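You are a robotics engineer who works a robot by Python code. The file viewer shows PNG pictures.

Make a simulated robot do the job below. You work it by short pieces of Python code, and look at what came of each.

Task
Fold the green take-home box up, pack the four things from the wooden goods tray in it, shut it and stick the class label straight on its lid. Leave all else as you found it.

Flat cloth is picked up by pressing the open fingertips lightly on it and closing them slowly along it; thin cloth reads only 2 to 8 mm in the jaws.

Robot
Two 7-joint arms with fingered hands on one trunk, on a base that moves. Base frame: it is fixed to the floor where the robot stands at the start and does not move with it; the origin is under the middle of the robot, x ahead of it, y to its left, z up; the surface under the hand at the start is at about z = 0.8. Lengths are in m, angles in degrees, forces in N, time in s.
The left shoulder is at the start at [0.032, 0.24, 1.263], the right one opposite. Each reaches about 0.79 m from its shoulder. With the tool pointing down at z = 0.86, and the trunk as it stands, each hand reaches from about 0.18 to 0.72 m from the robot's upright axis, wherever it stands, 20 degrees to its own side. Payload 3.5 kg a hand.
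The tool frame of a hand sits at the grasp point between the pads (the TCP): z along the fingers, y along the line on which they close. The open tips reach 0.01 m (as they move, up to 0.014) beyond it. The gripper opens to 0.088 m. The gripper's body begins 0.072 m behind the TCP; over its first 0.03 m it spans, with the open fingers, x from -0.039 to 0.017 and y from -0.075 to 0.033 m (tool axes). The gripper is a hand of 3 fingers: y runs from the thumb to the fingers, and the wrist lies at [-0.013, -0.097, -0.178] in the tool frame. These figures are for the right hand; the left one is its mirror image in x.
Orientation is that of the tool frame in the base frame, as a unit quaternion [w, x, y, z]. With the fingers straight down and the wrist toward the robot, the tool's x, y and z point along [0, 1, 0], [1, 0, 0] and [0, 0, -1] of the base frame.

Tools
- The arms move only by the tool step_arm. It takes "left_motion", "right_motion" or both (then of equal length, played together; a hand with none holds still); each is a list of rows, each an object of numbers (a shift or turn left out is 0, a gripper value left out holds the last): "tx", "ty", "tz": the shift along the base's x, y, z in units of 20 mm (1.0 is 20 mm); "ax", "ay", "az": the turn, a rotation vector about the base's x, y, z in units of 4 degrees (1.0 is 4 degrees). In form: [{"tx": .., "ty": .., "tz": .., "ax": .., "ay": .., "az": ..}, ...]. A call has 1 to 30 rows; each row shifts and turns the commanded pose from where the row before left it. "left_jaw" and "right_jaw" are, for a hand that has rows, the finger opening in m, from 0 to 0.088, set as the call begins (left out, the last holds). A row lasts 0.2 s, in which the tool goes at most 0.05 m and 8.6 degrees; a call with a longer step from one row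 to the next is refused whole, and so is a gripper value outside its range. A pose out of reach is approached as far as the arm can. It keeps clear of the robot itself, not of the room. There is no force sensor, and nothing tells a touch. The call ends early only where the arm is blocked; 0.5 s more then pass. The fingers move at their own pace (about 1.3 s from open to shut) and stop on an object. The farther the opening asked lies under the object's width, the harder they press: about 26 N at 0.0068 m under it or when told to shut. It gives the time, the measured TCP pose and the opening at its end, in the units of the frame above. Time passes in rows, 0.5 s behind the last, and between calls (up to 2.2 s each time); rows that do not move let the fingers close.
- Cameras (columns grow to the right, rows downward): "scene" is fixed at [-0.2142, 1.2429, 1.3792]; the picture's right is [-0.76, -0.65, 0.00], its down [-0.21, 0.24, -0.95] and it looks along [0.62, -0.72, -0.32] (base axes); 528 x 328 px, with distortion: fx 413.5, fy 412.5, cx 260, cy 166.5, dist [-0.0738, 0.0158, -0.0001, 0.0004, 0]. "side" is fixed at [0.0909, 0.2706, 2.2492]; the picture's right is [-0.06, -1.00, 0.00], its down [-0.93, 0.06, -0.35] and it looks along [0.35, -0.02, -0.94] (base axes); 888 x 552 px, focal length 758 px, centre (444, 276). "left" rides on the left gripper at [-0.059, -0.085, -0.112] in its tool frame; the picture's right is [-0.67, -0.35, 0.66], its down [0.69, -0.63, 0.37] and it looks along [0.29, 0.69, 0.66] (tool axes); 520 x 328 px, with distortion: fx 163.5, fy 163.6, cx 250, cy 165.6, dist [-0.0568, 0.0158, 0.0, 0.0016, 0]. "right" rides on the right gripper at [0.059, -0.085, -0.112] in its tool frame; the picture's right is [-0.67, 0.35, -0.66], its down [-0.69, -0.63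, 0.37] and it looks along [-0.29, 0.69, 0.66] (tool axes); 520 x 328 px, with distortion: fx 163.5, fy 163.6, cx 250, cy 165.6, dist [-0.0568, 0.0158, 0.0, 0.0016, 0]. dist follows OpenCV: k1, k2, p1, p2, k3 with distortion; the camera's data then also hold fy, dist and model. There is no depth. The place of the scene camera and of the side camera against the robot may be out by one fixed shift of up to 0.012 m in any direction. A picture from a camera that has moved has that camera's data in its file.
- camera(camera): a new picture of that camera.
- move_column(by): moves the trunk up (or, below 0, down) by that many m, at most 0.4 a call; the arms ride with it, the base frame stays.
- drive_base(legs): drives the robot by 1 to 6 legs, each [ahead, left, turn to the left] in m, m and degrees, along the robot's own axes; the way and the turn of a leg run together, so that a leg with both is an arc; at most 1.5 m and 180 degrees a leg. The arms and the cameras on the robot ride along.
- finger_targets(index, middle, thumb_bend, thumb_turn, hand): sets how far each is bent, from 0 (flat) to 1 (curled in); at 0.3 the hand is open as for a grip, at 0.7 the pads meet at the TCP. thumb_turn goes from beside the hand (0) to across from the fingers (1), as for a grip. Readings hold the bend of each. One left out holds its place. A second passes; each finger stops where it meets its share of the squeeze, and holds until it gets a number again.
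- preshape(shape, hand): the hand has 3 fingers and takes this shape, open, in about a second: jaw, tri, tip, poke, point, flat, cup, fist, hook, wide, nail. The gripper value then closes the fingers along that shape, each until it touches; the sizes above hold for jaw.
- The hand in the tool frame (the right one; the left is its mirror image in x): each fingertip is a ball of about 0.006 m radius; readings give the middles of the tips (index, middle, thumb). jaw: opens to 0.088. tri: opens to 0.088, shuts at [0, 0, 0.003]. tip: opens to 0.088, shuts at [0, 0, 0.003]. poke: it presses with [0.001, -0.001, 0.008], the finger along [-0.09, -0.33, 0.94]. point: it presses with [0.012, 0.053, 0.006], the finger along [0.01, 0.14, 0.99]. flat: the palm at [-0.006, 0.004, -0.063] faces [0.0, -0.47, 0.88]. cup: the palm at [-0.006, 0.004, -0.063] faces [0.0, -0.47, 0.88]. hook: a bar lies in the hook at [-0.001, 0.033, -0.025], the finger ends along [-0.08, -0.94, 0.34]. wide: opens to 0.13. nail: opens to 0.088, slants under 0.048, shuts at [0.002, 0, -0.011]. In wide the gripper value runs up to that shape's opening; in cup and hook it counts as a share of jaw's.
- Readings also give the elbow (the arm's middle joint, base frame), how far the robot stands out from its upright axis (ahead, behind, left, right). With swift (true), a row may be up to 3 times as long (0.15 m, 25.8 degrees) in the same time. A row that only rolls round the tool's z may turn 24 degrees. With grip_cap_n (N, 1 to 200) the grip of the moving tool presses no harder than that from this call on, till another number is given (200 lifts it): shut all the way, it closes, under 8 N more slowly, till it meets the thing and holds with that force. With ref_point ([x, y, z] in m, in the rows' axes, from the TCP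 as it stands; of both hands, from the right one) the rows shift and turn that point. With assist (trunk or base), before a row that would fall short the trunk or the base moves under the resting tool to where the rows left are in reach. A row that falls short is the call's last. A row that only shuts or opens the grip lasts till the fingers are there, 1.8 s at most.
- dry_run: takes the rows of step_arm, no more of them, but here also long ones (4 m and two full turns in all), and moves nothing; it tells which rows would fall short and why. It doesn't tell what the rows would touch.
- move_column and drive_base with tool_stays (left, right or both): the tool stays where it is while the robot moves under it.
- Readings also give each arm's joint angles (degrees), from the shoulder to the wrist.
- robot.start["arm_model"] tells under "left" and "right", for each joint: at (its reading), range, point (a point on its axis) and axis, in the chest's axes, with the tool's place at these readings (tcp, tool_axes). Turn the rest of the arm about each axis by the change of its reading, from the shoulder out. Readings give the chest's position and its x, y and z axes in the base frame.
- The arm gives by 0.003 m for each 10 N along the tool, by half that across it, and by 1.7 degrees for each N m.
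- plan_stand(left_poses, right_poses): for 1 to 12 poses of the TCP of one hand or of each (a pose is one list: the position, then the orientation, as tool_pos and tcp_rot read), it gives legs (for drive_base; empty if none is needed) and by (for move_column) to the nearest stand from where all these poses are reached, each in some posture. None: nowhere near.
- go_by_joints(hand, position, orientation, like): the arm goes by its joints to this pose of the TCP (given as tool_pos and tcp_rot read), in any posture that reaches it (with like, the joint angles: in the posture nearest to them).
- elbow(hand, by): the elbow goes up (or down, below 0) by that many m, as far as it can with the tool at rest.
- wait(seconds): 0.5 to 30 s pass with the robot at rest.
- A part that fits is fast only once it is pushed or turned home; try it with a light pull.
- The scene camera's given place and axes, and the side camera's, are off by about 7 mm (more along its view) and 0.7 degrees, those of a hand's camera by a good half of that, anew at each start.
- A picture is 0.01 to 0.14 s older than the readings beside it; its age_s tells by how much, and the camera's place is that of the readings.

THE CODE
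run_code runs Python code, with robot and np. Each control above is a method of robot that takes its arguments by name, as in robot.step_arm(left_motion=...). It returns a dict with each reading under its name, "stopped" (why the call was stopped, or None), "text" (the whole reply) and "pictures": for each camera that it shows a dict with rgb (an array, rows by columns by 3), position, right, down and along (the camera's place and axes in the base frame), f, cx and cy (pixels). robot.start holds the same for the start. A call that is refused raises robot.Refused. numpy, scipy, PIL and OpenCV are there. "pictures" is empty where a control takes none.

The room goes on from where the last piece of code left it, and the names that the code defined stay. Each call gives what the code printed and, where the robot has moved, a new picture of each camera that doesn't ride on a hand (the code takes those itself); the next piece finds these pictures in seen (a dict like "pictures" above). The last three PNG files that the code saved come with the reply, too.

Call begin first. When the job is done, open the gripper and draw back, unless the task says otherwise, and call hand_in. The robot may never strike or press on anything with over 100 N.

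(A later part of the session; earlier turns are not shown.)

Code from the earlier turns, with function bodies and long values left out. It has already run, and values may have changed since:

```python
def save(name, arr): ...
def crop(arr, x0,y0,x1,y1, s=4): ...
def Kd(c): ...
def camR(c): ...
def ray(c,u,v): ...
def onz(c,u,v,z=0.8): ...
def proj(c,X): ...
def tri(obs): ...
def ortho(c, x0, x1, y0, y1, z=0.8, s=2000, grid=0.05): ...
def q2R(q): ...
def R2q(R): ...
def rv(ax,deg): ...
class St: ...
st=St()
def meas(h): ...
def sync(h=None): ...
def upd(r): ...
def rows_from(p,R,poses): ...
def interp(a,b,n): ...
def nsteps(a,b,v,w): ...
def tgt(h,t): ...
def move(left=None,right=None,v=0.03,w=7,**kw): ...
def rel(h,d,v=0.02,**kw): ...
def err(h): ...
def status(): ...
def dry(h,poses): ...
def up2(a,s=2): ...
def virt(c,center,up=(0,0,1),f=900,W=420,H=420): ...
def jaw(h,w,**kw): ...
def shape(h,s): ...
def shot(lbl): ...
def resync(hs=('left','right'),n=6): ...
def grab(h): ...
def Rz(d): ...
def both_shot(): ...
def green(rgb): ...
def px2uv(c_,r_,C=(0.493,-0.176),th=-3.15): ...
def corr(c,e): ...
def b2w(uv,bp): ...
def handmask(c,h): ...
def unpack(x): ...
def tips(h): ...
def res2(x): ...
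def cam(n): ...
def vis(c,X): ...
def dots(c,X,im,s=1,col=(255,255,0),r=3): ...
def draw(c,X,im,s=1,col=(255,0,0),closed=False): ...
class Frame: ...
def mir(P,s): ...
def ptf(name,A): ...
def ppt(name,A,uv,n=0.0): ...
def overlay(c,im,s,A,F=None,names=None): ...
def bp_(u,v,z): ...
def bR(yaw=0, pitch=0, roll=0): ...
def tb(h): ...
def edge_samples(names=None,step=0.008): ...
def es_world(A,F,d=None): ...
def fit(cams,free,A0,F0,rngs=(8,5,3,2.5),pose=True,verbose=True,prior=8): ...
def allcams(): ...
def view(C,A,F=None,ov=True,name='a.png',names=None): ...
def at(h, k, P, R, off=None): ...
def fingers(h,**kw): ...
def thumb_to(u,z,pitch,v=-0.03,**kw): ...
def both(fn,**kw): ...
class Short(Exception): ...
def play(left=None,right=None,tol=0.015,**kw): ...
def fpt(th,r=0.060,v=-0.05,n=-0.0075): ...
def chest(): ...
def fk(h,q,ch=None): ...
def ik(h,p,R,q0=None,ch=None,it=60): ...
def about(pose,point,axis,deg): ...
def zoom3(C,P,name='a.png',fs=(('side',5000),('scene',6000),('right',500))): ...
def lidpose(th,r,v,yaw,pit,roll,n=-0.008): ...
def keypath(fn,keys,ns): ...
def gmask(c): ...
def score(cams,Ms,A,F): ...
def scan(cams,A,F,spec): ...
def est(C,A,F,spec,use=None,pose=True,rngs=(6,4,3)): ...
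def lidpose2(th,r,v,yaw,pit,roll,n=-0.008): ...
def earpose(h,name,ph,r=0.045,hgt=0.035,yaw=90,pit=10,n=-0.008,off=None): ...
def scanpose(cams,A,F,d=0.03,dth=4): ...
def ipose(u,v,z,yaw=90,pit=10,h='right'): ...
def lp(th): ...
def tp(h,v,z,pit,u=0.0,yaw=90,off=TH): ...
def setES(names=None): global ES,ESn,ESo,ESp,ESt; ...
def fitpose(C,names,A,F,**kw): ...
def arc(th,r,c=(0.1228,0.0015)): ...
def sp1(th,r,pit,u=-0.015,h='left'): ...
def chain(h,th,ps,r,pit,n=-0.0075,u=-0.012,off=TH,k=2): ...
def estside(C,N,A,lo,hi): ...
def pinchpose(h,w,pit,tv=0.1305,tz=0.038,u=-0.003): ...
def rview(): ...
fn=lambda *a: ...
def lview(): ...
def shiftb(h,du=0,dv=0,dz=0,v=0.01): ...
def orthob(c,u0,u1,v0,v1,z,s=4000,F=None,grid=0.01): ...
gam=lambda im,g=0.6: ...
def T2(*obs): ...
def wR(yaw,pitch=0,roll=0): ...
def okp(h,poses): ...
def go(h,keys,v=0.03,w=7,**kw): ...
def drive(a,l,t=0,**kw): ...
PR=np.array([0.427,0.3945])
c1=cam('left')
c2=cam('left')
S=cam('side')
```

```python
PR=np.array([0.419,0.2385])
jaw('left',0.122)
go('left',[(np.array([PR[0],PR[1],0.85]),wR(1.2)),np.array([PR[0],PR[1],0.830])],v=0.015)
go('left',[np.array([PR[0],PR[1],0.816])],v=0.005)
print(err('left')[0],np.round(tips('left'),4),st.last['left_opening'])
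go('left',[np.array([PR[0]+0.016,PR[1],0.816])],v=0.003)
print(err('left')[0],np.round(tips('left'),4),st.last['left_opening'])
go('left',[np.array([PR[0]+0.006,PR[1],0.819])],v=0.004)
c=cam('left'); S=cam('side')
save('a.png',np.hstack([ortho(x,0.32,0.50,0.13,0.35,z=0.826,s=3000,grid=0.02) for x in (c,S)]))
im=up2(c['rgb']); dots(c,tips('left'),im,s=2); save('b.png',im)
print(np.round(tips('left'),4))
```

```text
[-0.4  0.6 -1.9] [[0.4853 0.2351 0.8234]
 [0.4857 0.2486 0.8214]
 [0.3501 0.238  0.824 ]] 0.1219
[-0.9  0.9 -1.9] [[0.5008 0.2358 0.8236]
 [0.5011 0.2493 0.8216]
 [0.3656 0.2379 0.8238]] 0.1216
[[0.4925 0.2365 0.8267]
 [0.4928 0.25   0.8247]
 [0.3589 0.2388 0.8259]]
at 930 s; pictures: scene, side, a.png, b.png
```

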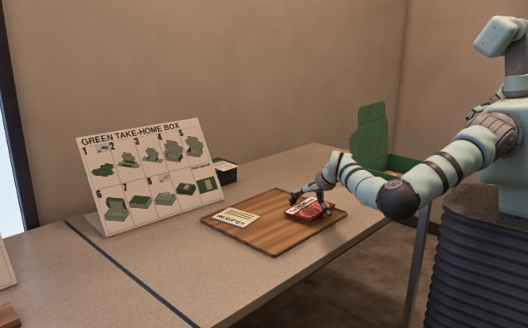

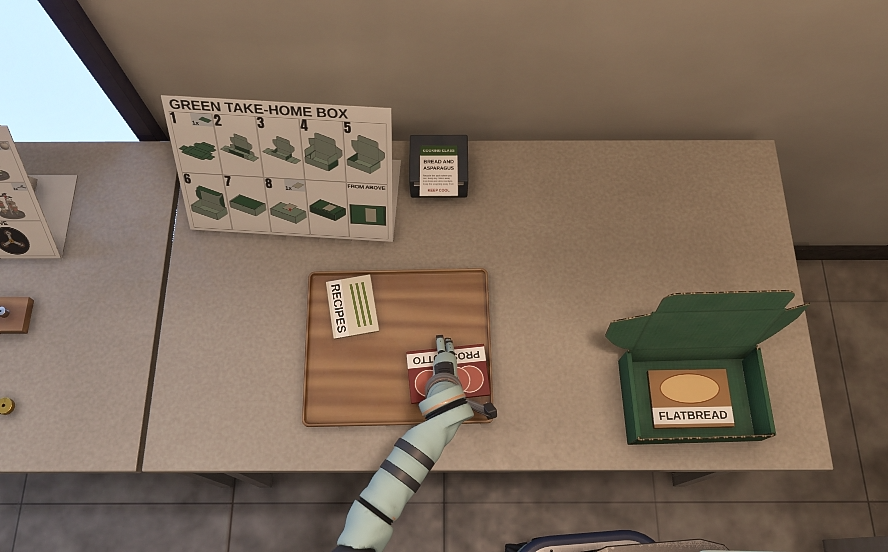

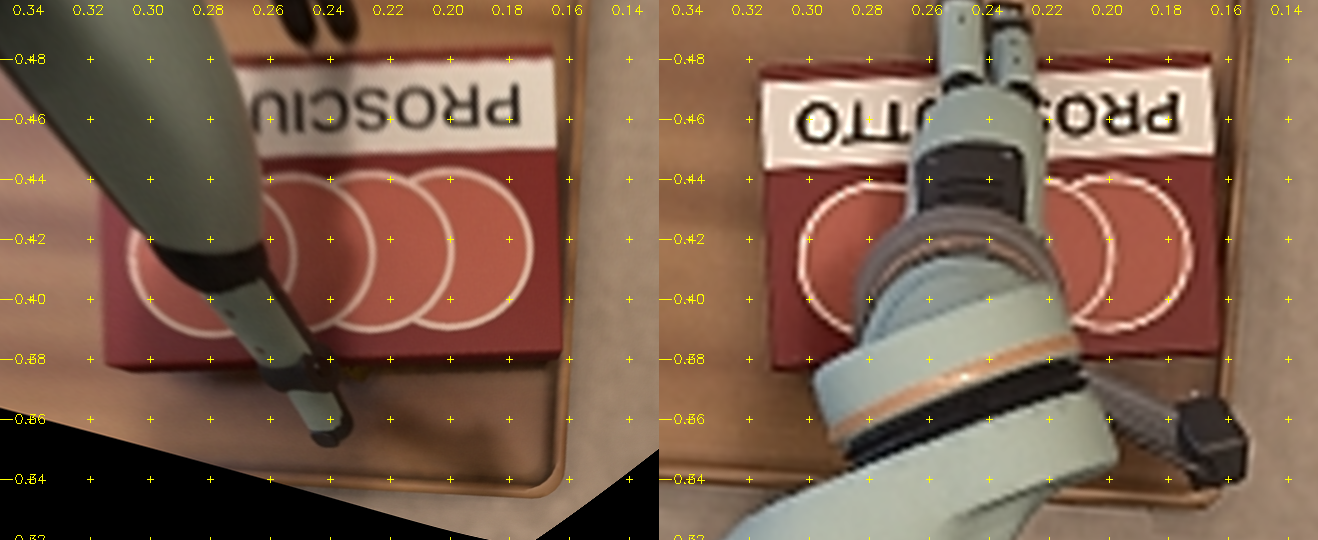

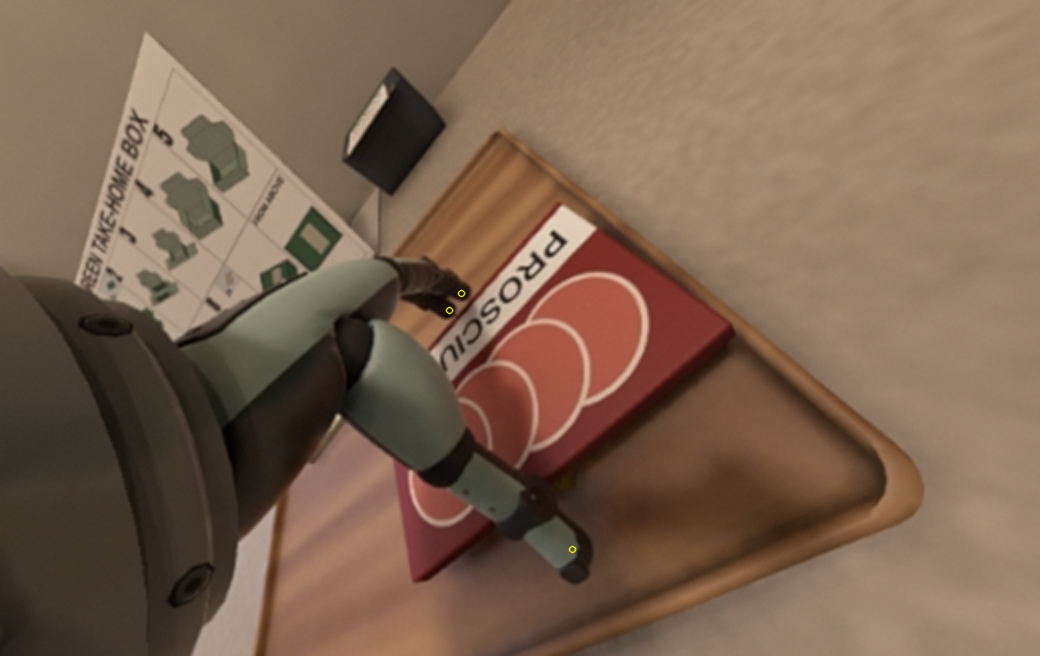

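```python
PR=np.array([0.4305,0.241])
go('left',[(np.array([PR[0],PR[1],0.8215]),wR(2.0))],v=0.004)
jaw('left',0.108)
print(err('left')[0],np.round(tips('left'),4),st.last['left_opening'])
jaw('left',0.08,grip_cap_n=9)
print(err('left')[0],np.round(tips('left'),4),st.last['left_opening'])
for z in [0.828,0.84]:
    go('left',[np.array([PR[0],PR[1],z])],v=0.003)
    e=err('left')[0]; print(z,e,np.round(tips('left')[:,2],4),st.last['left_opening'])
c=cam('left'); im=up2(c['rgb']); dots(c,tips('left'),im,s=2); save('b.png',im)
save('c.png',crop(cam('scene')['rgb'],250,160,370,250,8))
```

```text
[ 0.1 -0.1 -1.9] [[0.4882 0.238  0.8219]
 [0.489  0.2528 0.8218]
 [0.3721 0.2388 0.823 ]] 0.1088
[-0.1 -0.1 -1.6] [[0.4853 0.2378 0.8207]
 [0.4843 0.2519 0.8199]
 [0.3756 0.239  0.8213]] 0.1
0.828 [ 1.3  2.  -1.6] [0.827  0.8257 0.8272] 0.0987
0.84 [ 1.1  1.9 -1.3] [0.8389 0.8385 0.84  ] 0.099
at 936 s; pictures: scene, side, b.png, c.png
```

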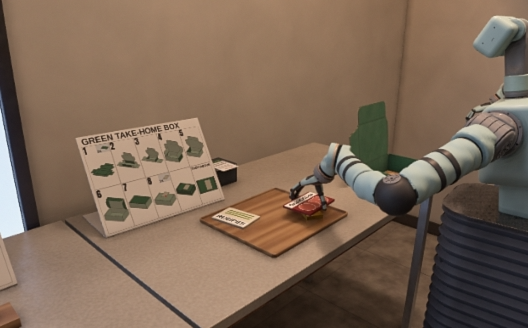

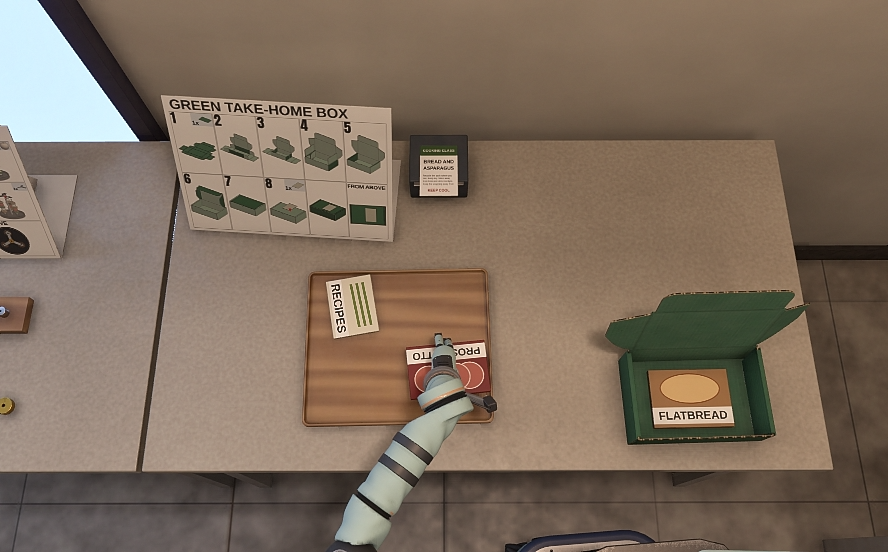

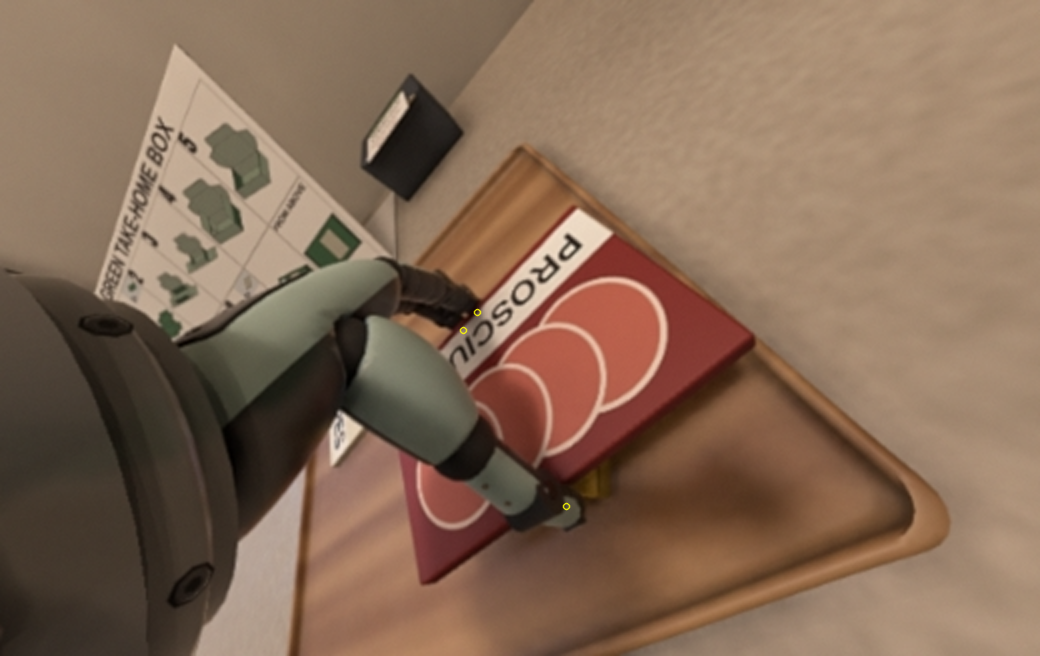

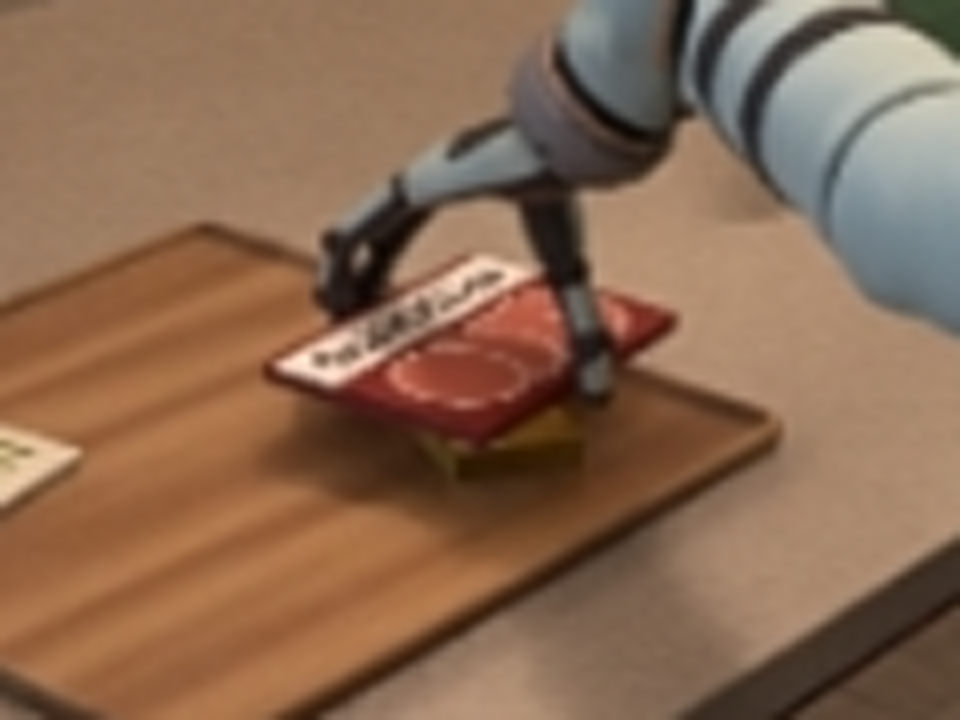

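```python
def carry(h,keys,wmin,v=0.010,w=4):
    for k in keys:
        go(h,[k],v=v,w=w)
        o=st.last[h+'_opening']; print(np.round(st.cmd[h][0],3),o)
        if o<wmin: raise RuntimeError('lost')
carry('left',[(np.array([0.40,0.12,0.84]),bR(0)),np.array([0.365,0.02,0.84]),np.array([0.362,0.01,0.897]),bp_(0.003,0,0.097),bp_(0.003,0,0.032)],0.094)
for z in [0.026,0.023,0.021,0.019,0.017]:
    go('left',[bp_(0.003,0,z)],v=0.004)
    e=err('left')[0]; print(z,e,tb('left')[:,2],st.last['left_opening'])
    if e[2]>0.6: break
save('a.png',up2(cam('left')['rgb']))
```

```text
[0.4  0.12 0.84] 0.0982
[0.365 0.02  0.84 ] 0.0972
[0.362 0.01  0.897] 0.097
[ 0.352 -0.213  0.897] 0.097
[ 0.352 -0.213  0.832] 0.097
0.026 [ 0.4  0.9 -3. ] [23.6 21.9 23.8] 0.0978
0.023 [ 1.9 -1.2 -1. ] [23.1 21.  22.7] 0.0978
0.021 [ 1.7  0.4 -1.4] [20.7 18.6 20.3] 0.0979
0.019 [ 1.  -0.1 -0.4] [19.6 17.5 19.4] 0.098
0.017 [2.1 0.1 2. ] [20.  17.9 19.8] 0.0981
at 952 s; pictures: scene, side, a.png
```

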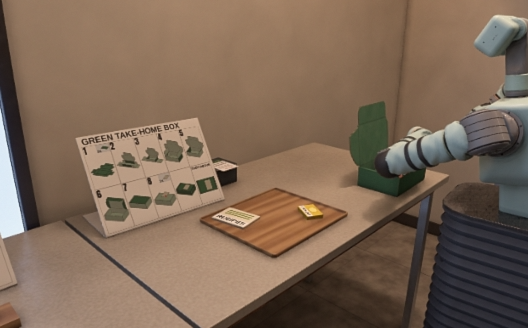

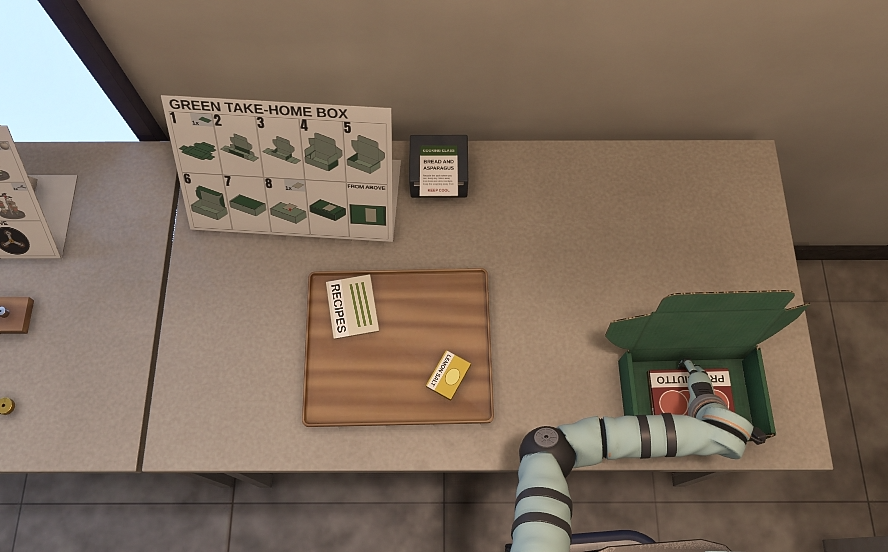

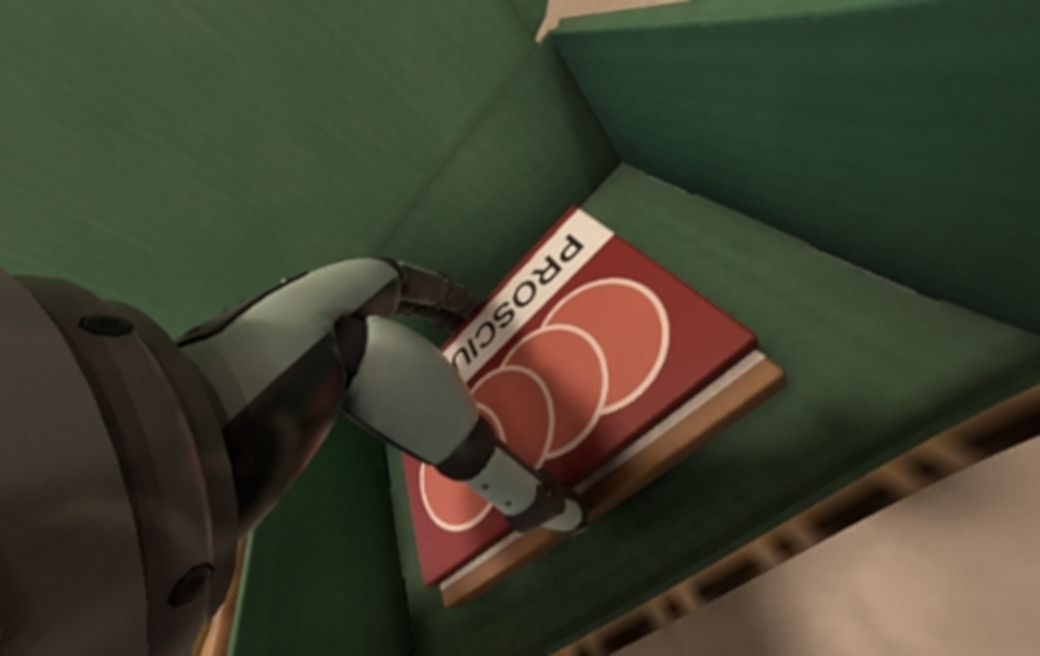

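```python
go('left',[bp_(0.003,0,0.0205)],v=0.004)
jaw('left',0.112)
go('left',[bp_(0.002,0,0.04)],v=0.006)
go('left',[bp_(0.0,0,0.115),(np.array([0.35,0.02,0.915]),bR(0)),(np.array([0.40,0.25,0.90]),wR(-50))],v=0.03)
print(robot.plan_stand(left_poses=[list(np.r_[0.582,0.418,0.805,R2q(wR(-83))]),list(np.r_[0.426,0.236,0.82,R2q(wR(-83))]),list(np.r_[0.426,0.236,0.82,R2q(wR(-35))])]))
```

```text
{'stopped': None, 'text': 'legs: [[0.075, 0.225, 0.0]]\nby: -0.2', 'legs': [[0.075, 0.225, 0.0]], 'by': -0.2, 'pictures': {}}
at 960 s; pictures: scene, side
```

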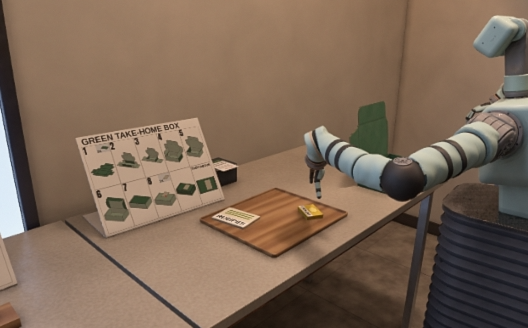

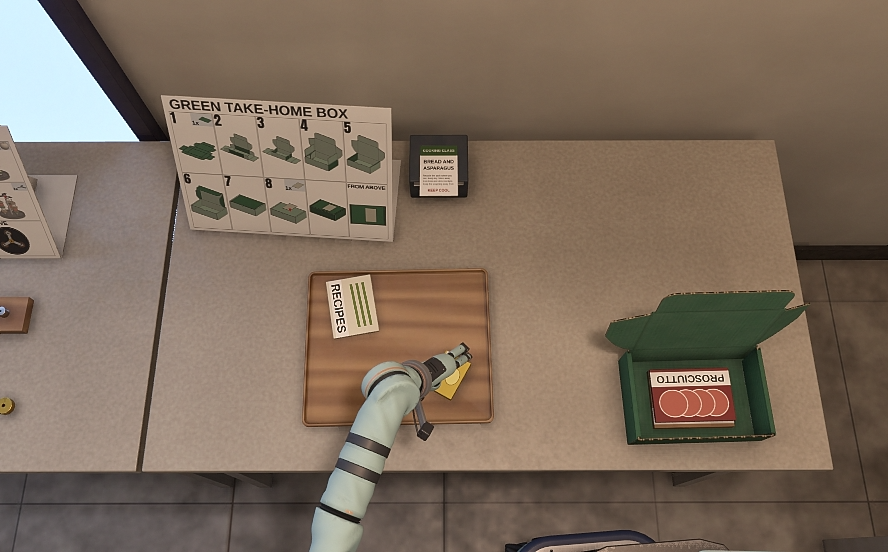

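```python
drive(0.10,0.255)
RC=np.array([0.582,0.418])
go('left',[(np.array([0.55,0.40,0.87]),wR(-60))],v=0.03)
c1=cam('left')
go('left',[(np.array([RC[0],RC[1],0.84]),wR(-83))],v=0.02)
c2=cam('left'); S=cam('side')
status()
save('a.png',np.hstack([ortho(x,0.49,0.67,0.33,0.51,z=0.812,s=2800,grid=0.02) for x in (c1,c2,S)]))
save('b.png',np.vstack([up2(c1['rgb']),up2(c2['rgb'])]))
```

```text
resync left [ 0.5 -1.4 -0.3]
resync right [-0.6 -0.5  0.1]
base [0.0042, 0.1669, 0.3] None
left [0.5828 0.4172 0.8407] err [ 0.8 -0.8  0.7] [-0.   0.   0.1] open 0.1128 q [56.5, 50.1, -34.3, 68.5, 124.4, -93.2, -38.4] elb [0.3012, 0.5836, 1.0122]
right [ 0.2752 -0.4262  0.9698] err [ 0.1  0.1 -0.1] [-0.  0.  0.] open 0.0329 q [-21.0, 54.2, 66.2, 102.6, 128.9, -111.6, -0.1] elb [-0.0338, -0.3311, 0.9885]
at 969 s; pictures: scene, side, a.png, b.png
```

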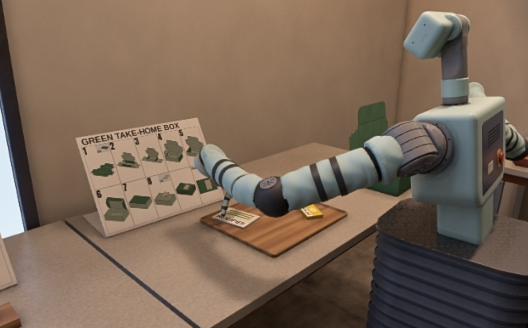

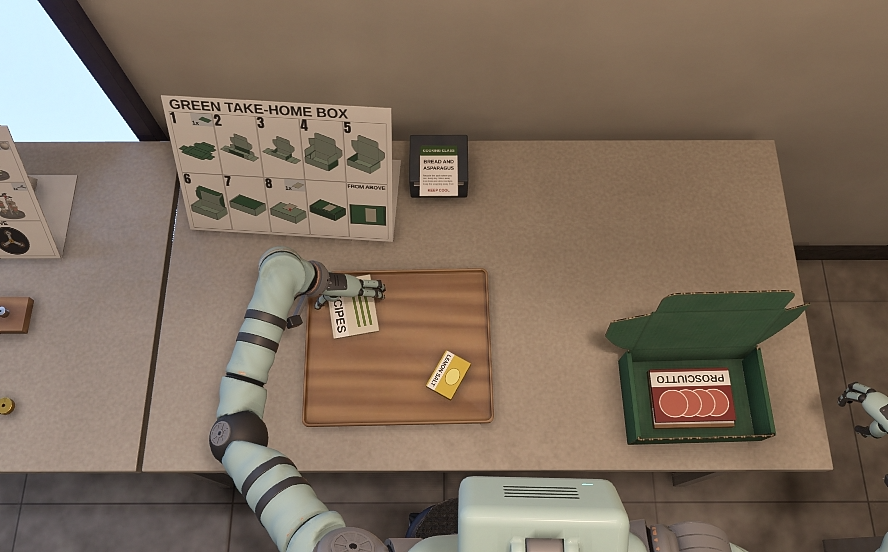

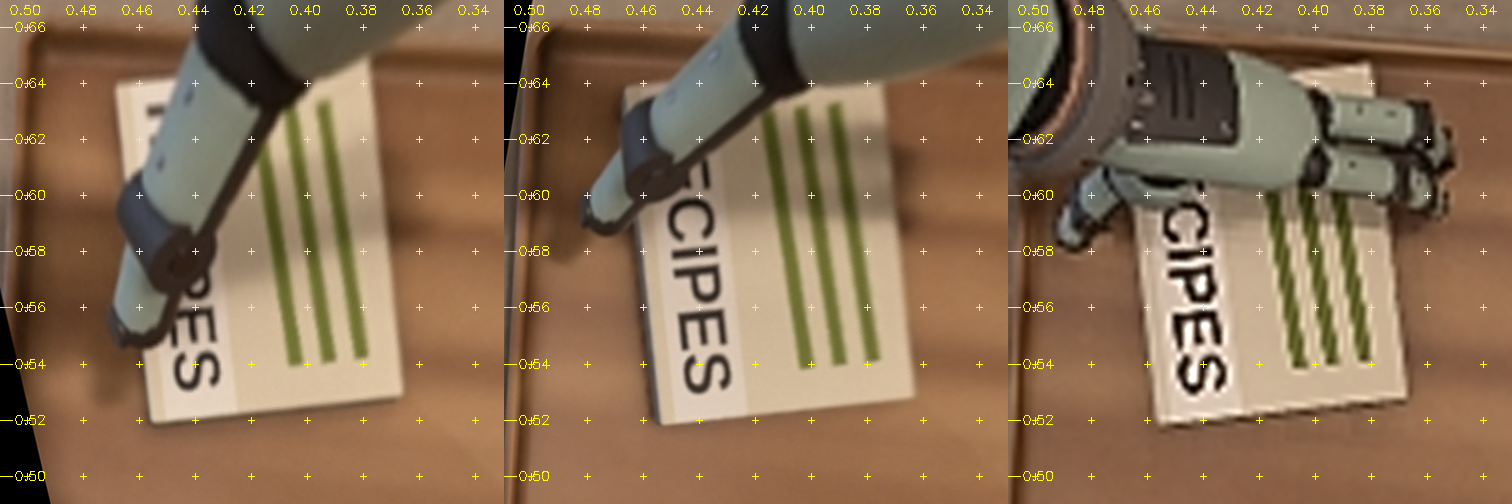

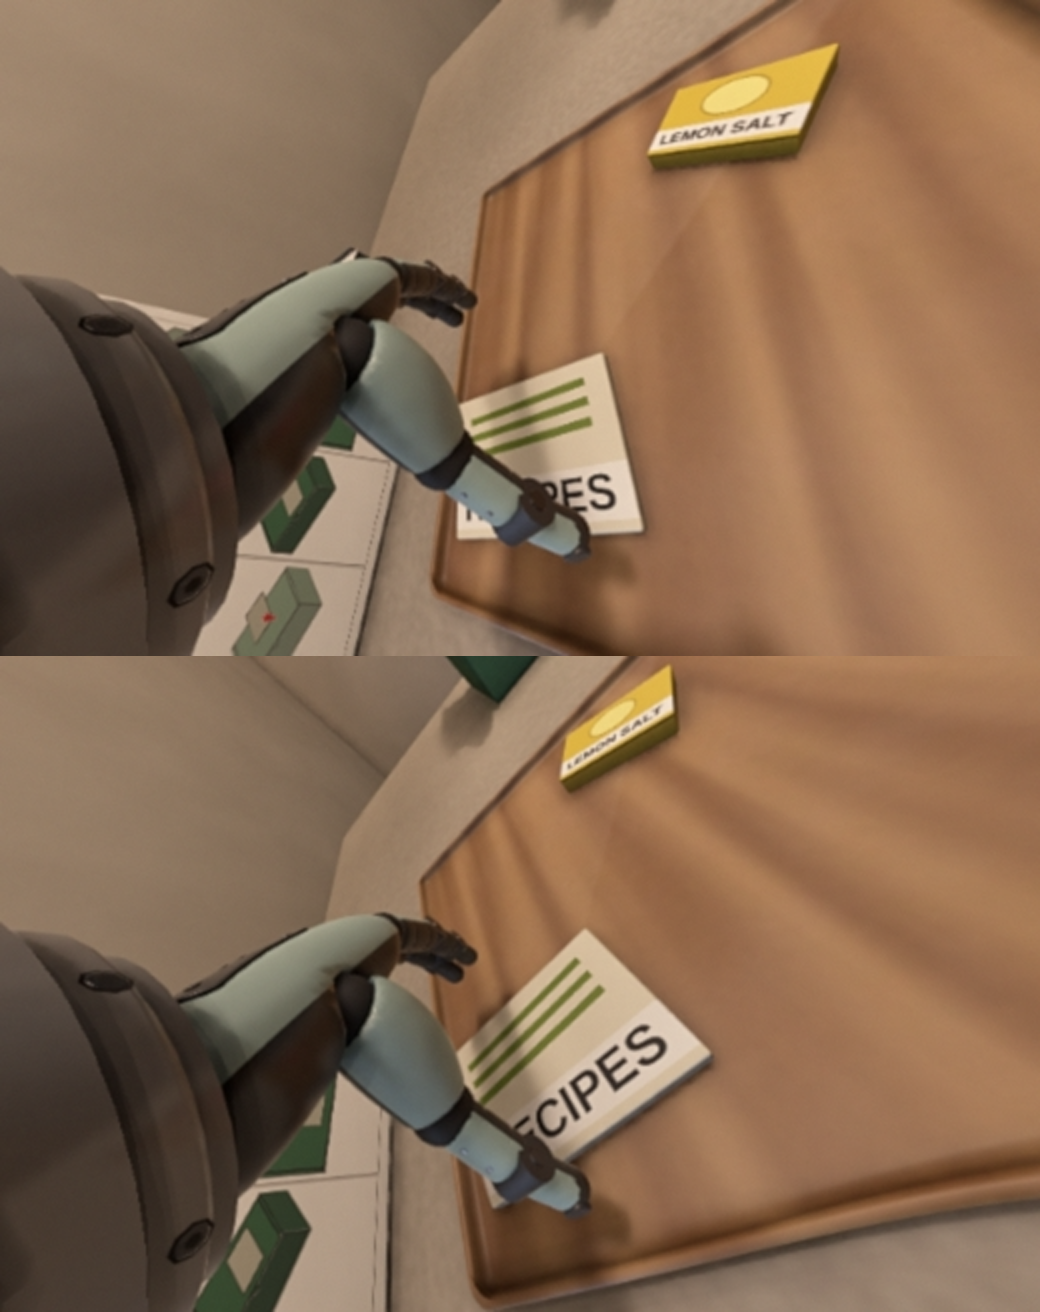

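```python
RC=np.array([0.5833,0.4165])
jaw('left',0.100)
go('left',[(np.array([RC[0],RC[1],0.822]),wR(-84))],v=0.008)
print(np.round(tips('left'),4),st.last['left_opening'])
for z in [0.815,0.812,0.810,0.808]:
    go('left',[np.array([RC[0],RC[1],z])],v=0.004)
    e=err('left')[0]; print(z,e,np.round(tips('left')[:,2],4),st.last['left_opening'])
    if e[2]>1.8: break
jaw('left',0.07,grip_cap_n=8)
print(err('left')[0],np.round(tips('left'),4),st.last['left_opening'],st.last['left_bend'])
c=cam('left'); im=up2(c['rgb']); dots(c,tips('left'),im,s=2); save('a.png',im)
for z in [0.811,0.814,0.817,0.822]:
    go('left',[np.array([RC[0],RC[1],z])],v=0.0015)
    e=err('left')[0]; print(z,e,np.round(tips('left')[:,2],4),st.last['left_opening'])
    if st.last['left_opening']<0.08: break
c=cam('left'); im=up2(c['rgb']); dots(c,tips('left'),im,s=2); save('b.png',im)
```

```text
[[0.5827 0.3603 0.8226]
 [0.5976 0.3626 0.8218]
 [0.5772 0.4726 0.8243]] 0.0988
0.815 [ 0.5 -0.6  0. ] [0.8152 0.8144 0.8171] 0.0988
0.812 [-0.3  0.  -0.4] [0.8119 0.8111 0.8136] 0.0988
0.81 [0.1 0.  0.5] [0.8108 0.8101 0.8125] 0.0987
0.808 [-0.3 -0.2  2.7] [0.8114 0.8111 0.8123] 0.099
[-0.6 -1.6  3.5] [[0.5822 0.3649 0.81  ]
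 [0.5976 0.3641 0.8114]
 [0.5771 0.4668 0.8105]] 0.0926 [0.31, 0.29, 0.36, 0.98]
0.811 [-0.3 -0.6  2.6] [0.8115 0.8118 0.8124] 0.0898
0.814 [ 0.  -0.8 -0.1] [0.8107 0.8121 0.813 ] 0.0891
0.817 [-0.1 -0.1  0. ] [0.8143 0.8137 0.8162] 0.0785
at 976 s; pictures: scene, side, a.png, b.png
```

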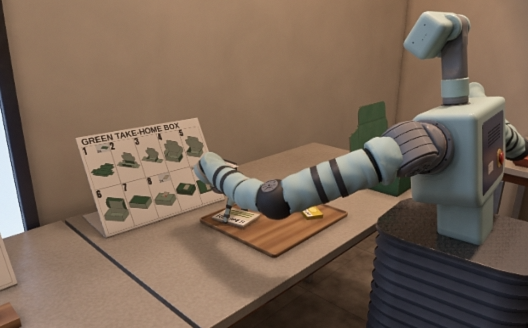

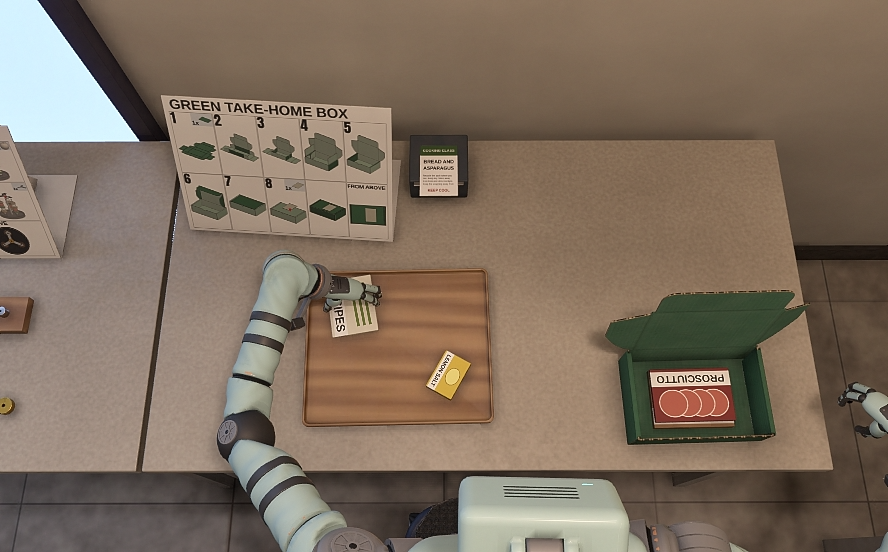

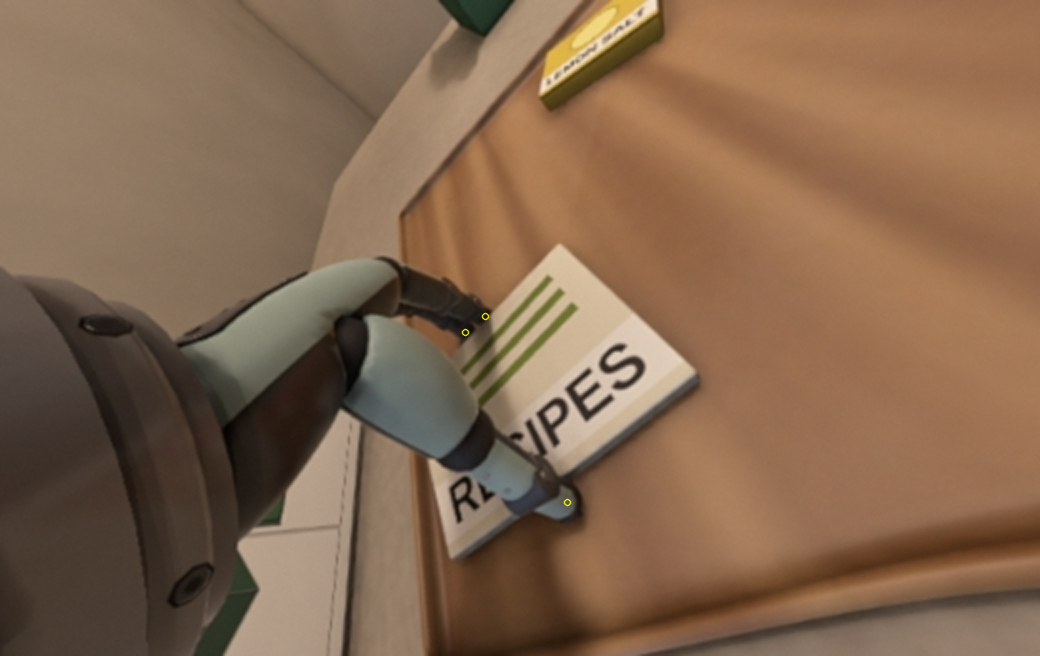

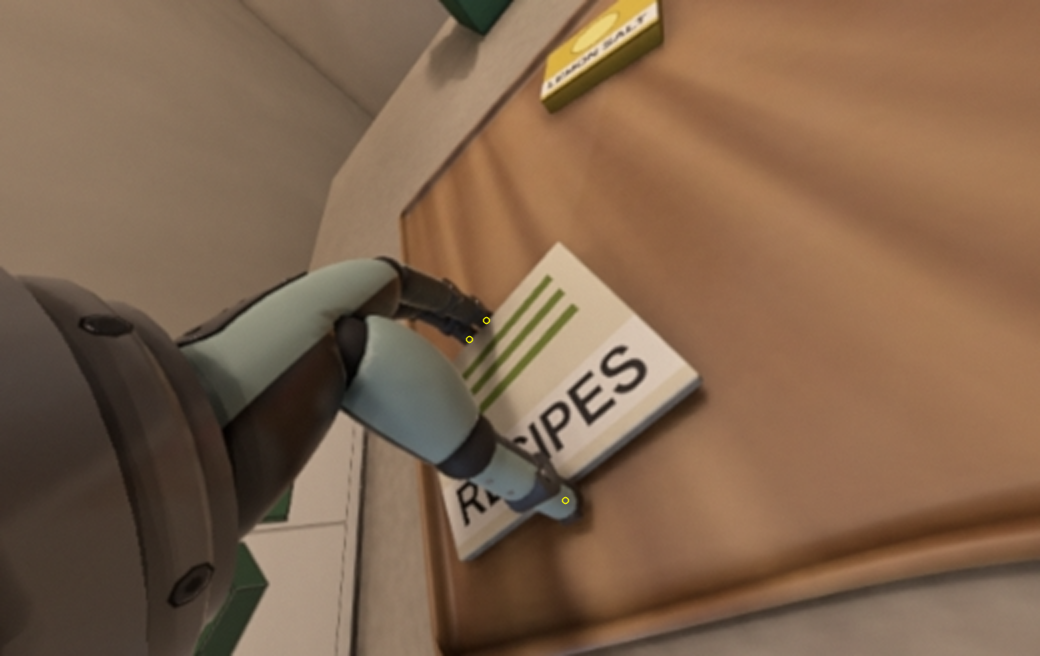

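```python
upd(robot.wait(seconds=0.5))
print(st.last['left_opening'],st.last['left_bend'],st.last['left_fingertips']); print(np.round(tips('left'),4))
c=cam('left'); im=crop(c['rgb'],170,80,420,310,4); save('b.png',im)
save('c.png',crop(cam('scene')['rgb'],190,170,280,240,10))
```

```text
0.0785 [0.34, 0.32, 0.35, 0.97] [[-0.0052, 0.0473, 0.0026], [0.0097, 0.0479, 0.0032], [-0.0003, -0.0513, 0.0009]]
[[0.5829 0.369  0.8142]
 [0.5978 0.37   0.8136]
 [0.5774 0.4676 0.8161]]
at 977 s; pictures: scene, side, b.png, c.png
```

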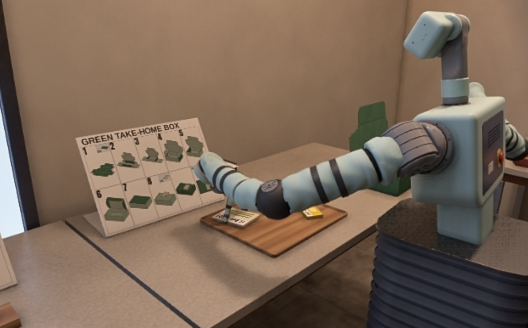

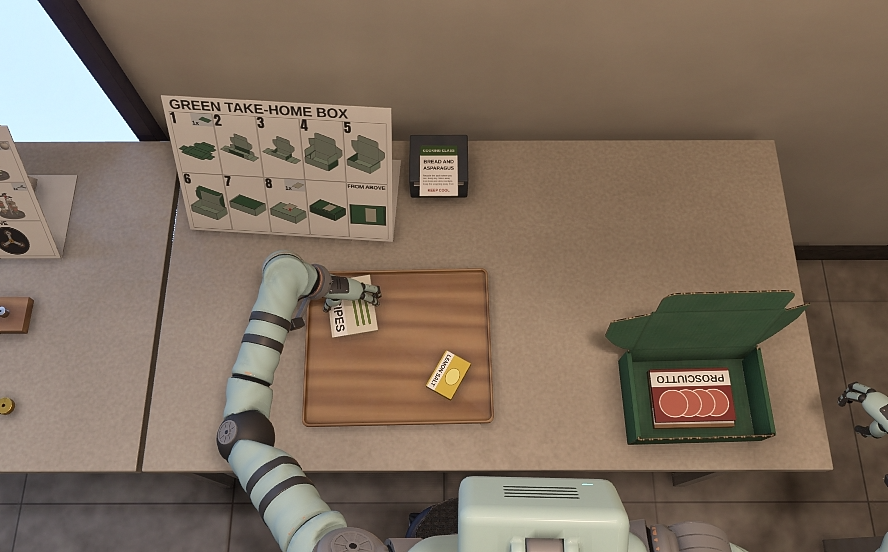

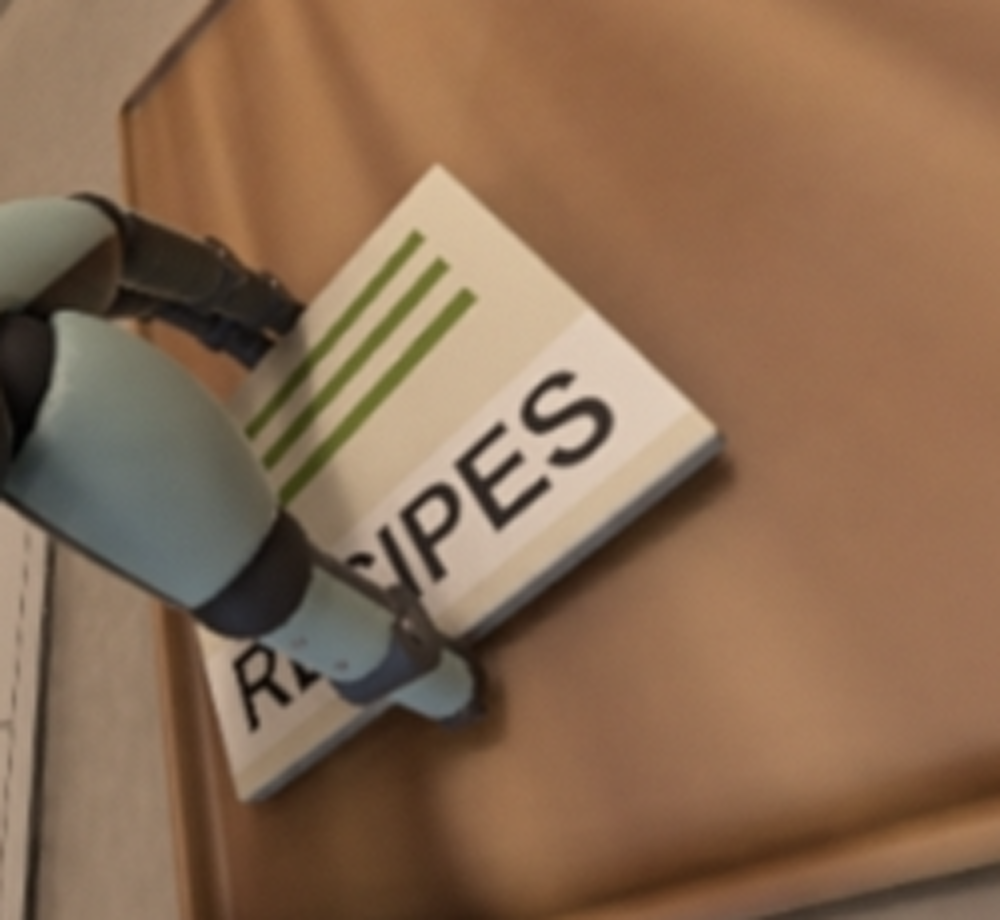

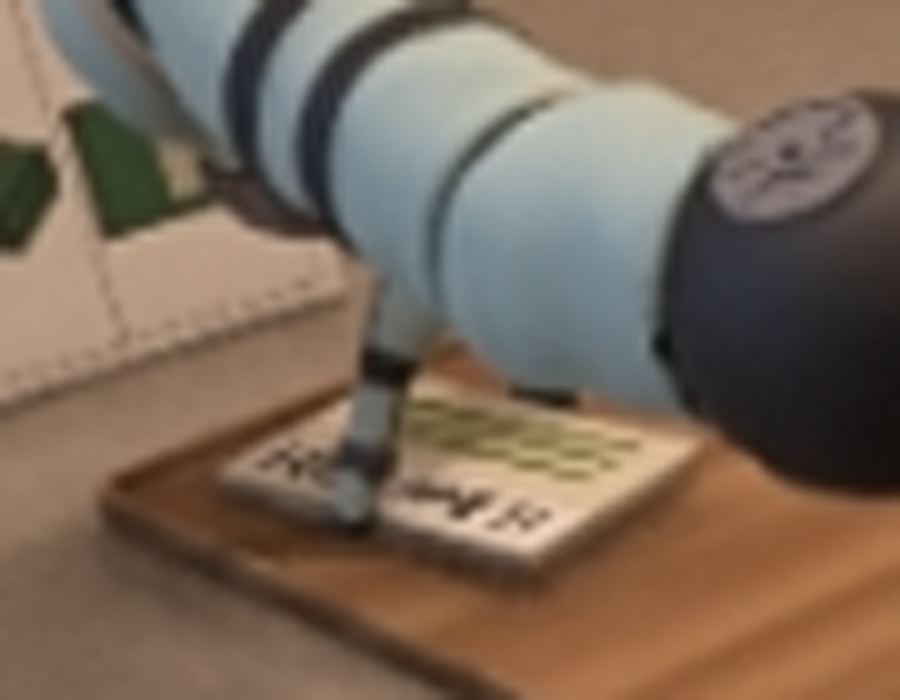

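```python
def sep(h):
    t=np.array(st.last[h+'_fingertips']); return round(float((t[0,1]+t[1,1])/2-t[2,1]),4)
def carry(h,keys,smin,v=0.010,w=4):
    ims=[]
    for k in keys:
        go(h,[k],v=v,w=w)
        print(np.round(st.cmd[h][0],3),st.last[h+'_opening'],sep(h))
        ims.append(crop(cam(h)['rgb'],190,100,380,300,2))
        if sep(h)<smin: save('b.png',np.hstack(ims)); raise RuntimeError('lost')
    return ims
im0=crop(c['rgb'],190,100,380,300,2)
ims=carry('left',[np.array([RC[0],RC[1],0.835])],0.092,v=0.003)
ims+=carry('left',[(np.array([0.52,0.35,0.836]),wR(-60)),(np.array([0.45,0.30,0.838]),wR(-30))],0.092,v=0.007,w=3)
save('b.png',np.hstack([im0]+ims))
```

```text
[0.583 0.416 0.835] 0.0785 0.0989
[0.52  0.35  0.836] 0.0855 0.0989
[0.45  0.3   0.838] 0.0855 0.0989
at 985 s; pictures: scene, side, b.png
```

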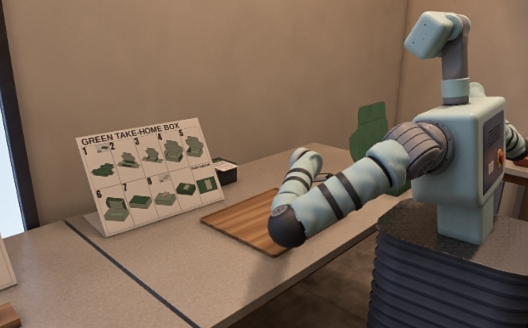

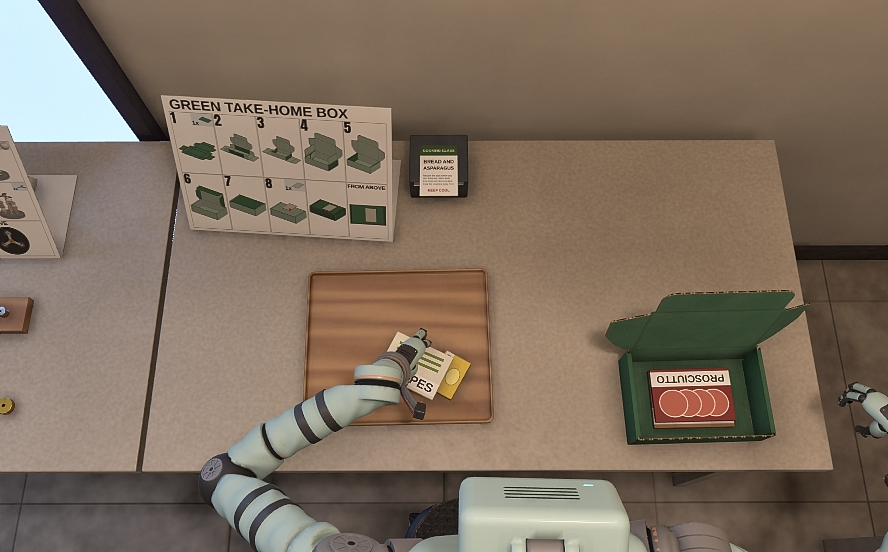

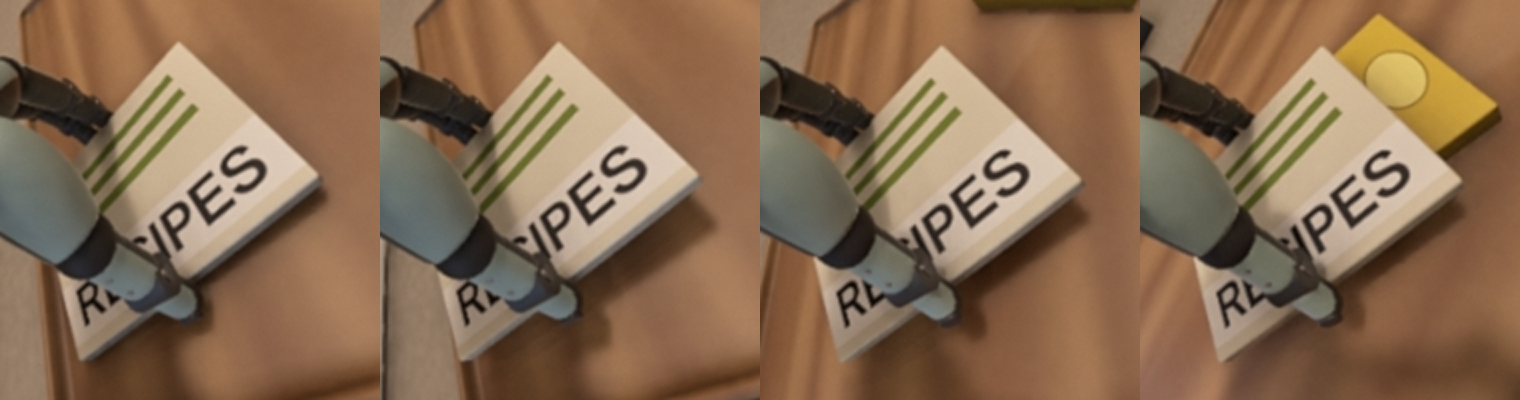

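```python
ims=carry('left',[(np.array([0.46,0.30,0.843]),bR(0))],0.092,v=0.005,w=3)
drive(-0.098,-0.253)
print(sep('left'),st.cmd['left'][0])
assert sep('left')>0.092
ims+=carry('left',[(np.array([0.362,0.01,0.897]),bR(0)),bp_(0.003,0,0.097),bp_(0.003,0,0.042)],0.092,v=0.009)
for z in [0.035,0.032,0.030,0.028,0.026,0.024]:
    go('left',[bp_(0.003,0,z)],v=0.004)
    e=err('left')[0]; print(z,e,tb('left')[:,2],sep('left'))
    if e[2]>0.8: break
save('a.png',up2(cam('left')['rgb'])); save('b.png',np.hstack(ims))
```

```text
[0.46  0.3   0.843] 0.0837 0.097
resync left [ 0.7  0.3 -1.2]
resync right [ 0.4  0.2 -0.3]
base [-0.0886, -0.0862, 0.1] None
0.083 [0.3623 0.048  0.8445]
Traceback (most recent call last):
  File "code134", line 4, in <module>
    assert sep('left')>0.092
           ^^^^^^^^^^^^^^^^^
AssertionError
at 994 s; pictures: scene, side
```

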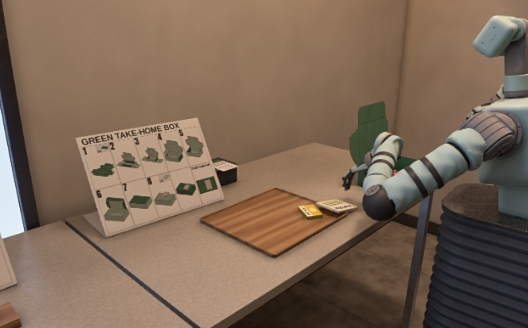

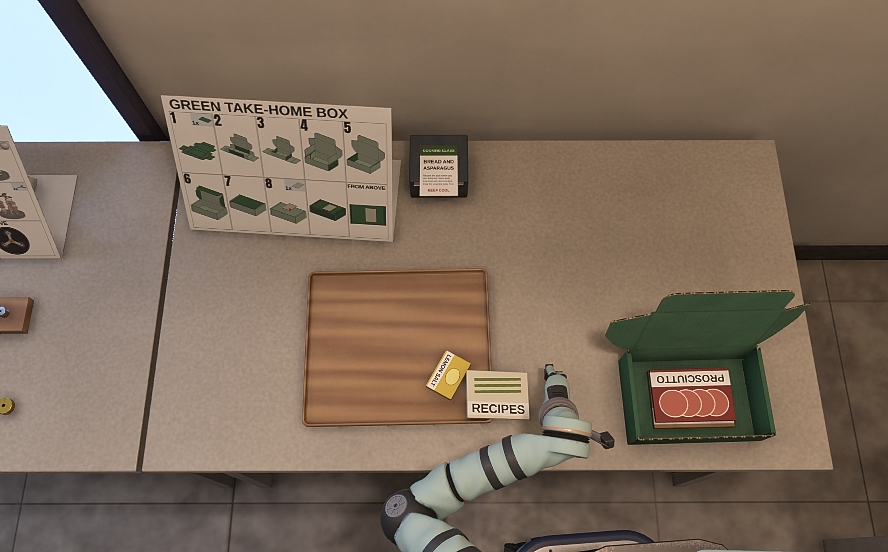

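```python
jaw('left',0.11)
go('left',[np.array([0.365,0.05,0.87]),np.array([0.40,0.15,0.865])],v=0.03)
c1=cam('left')
go('left',[np.array([0.38,0.23,0.865])],v=0.03)
c2=cam('left'); S=cam('side')
TS=[c1,c2]
save('a.png',np.hstack([ortho(x,0.31,0.47,0.05,0.25,z=0.815,s=2600,grid=0.02) for x in (c1,c2,S)]))
save('b.png',np.vstack([up2(c1['rgb']),up2(c2['rgb'])]))
save('c.png',crop(cam('scene')['rgb'],270,160,390,250,8))
```

```text
at 997 s; pictures: scene, side, a.png, b.png, c.png
```

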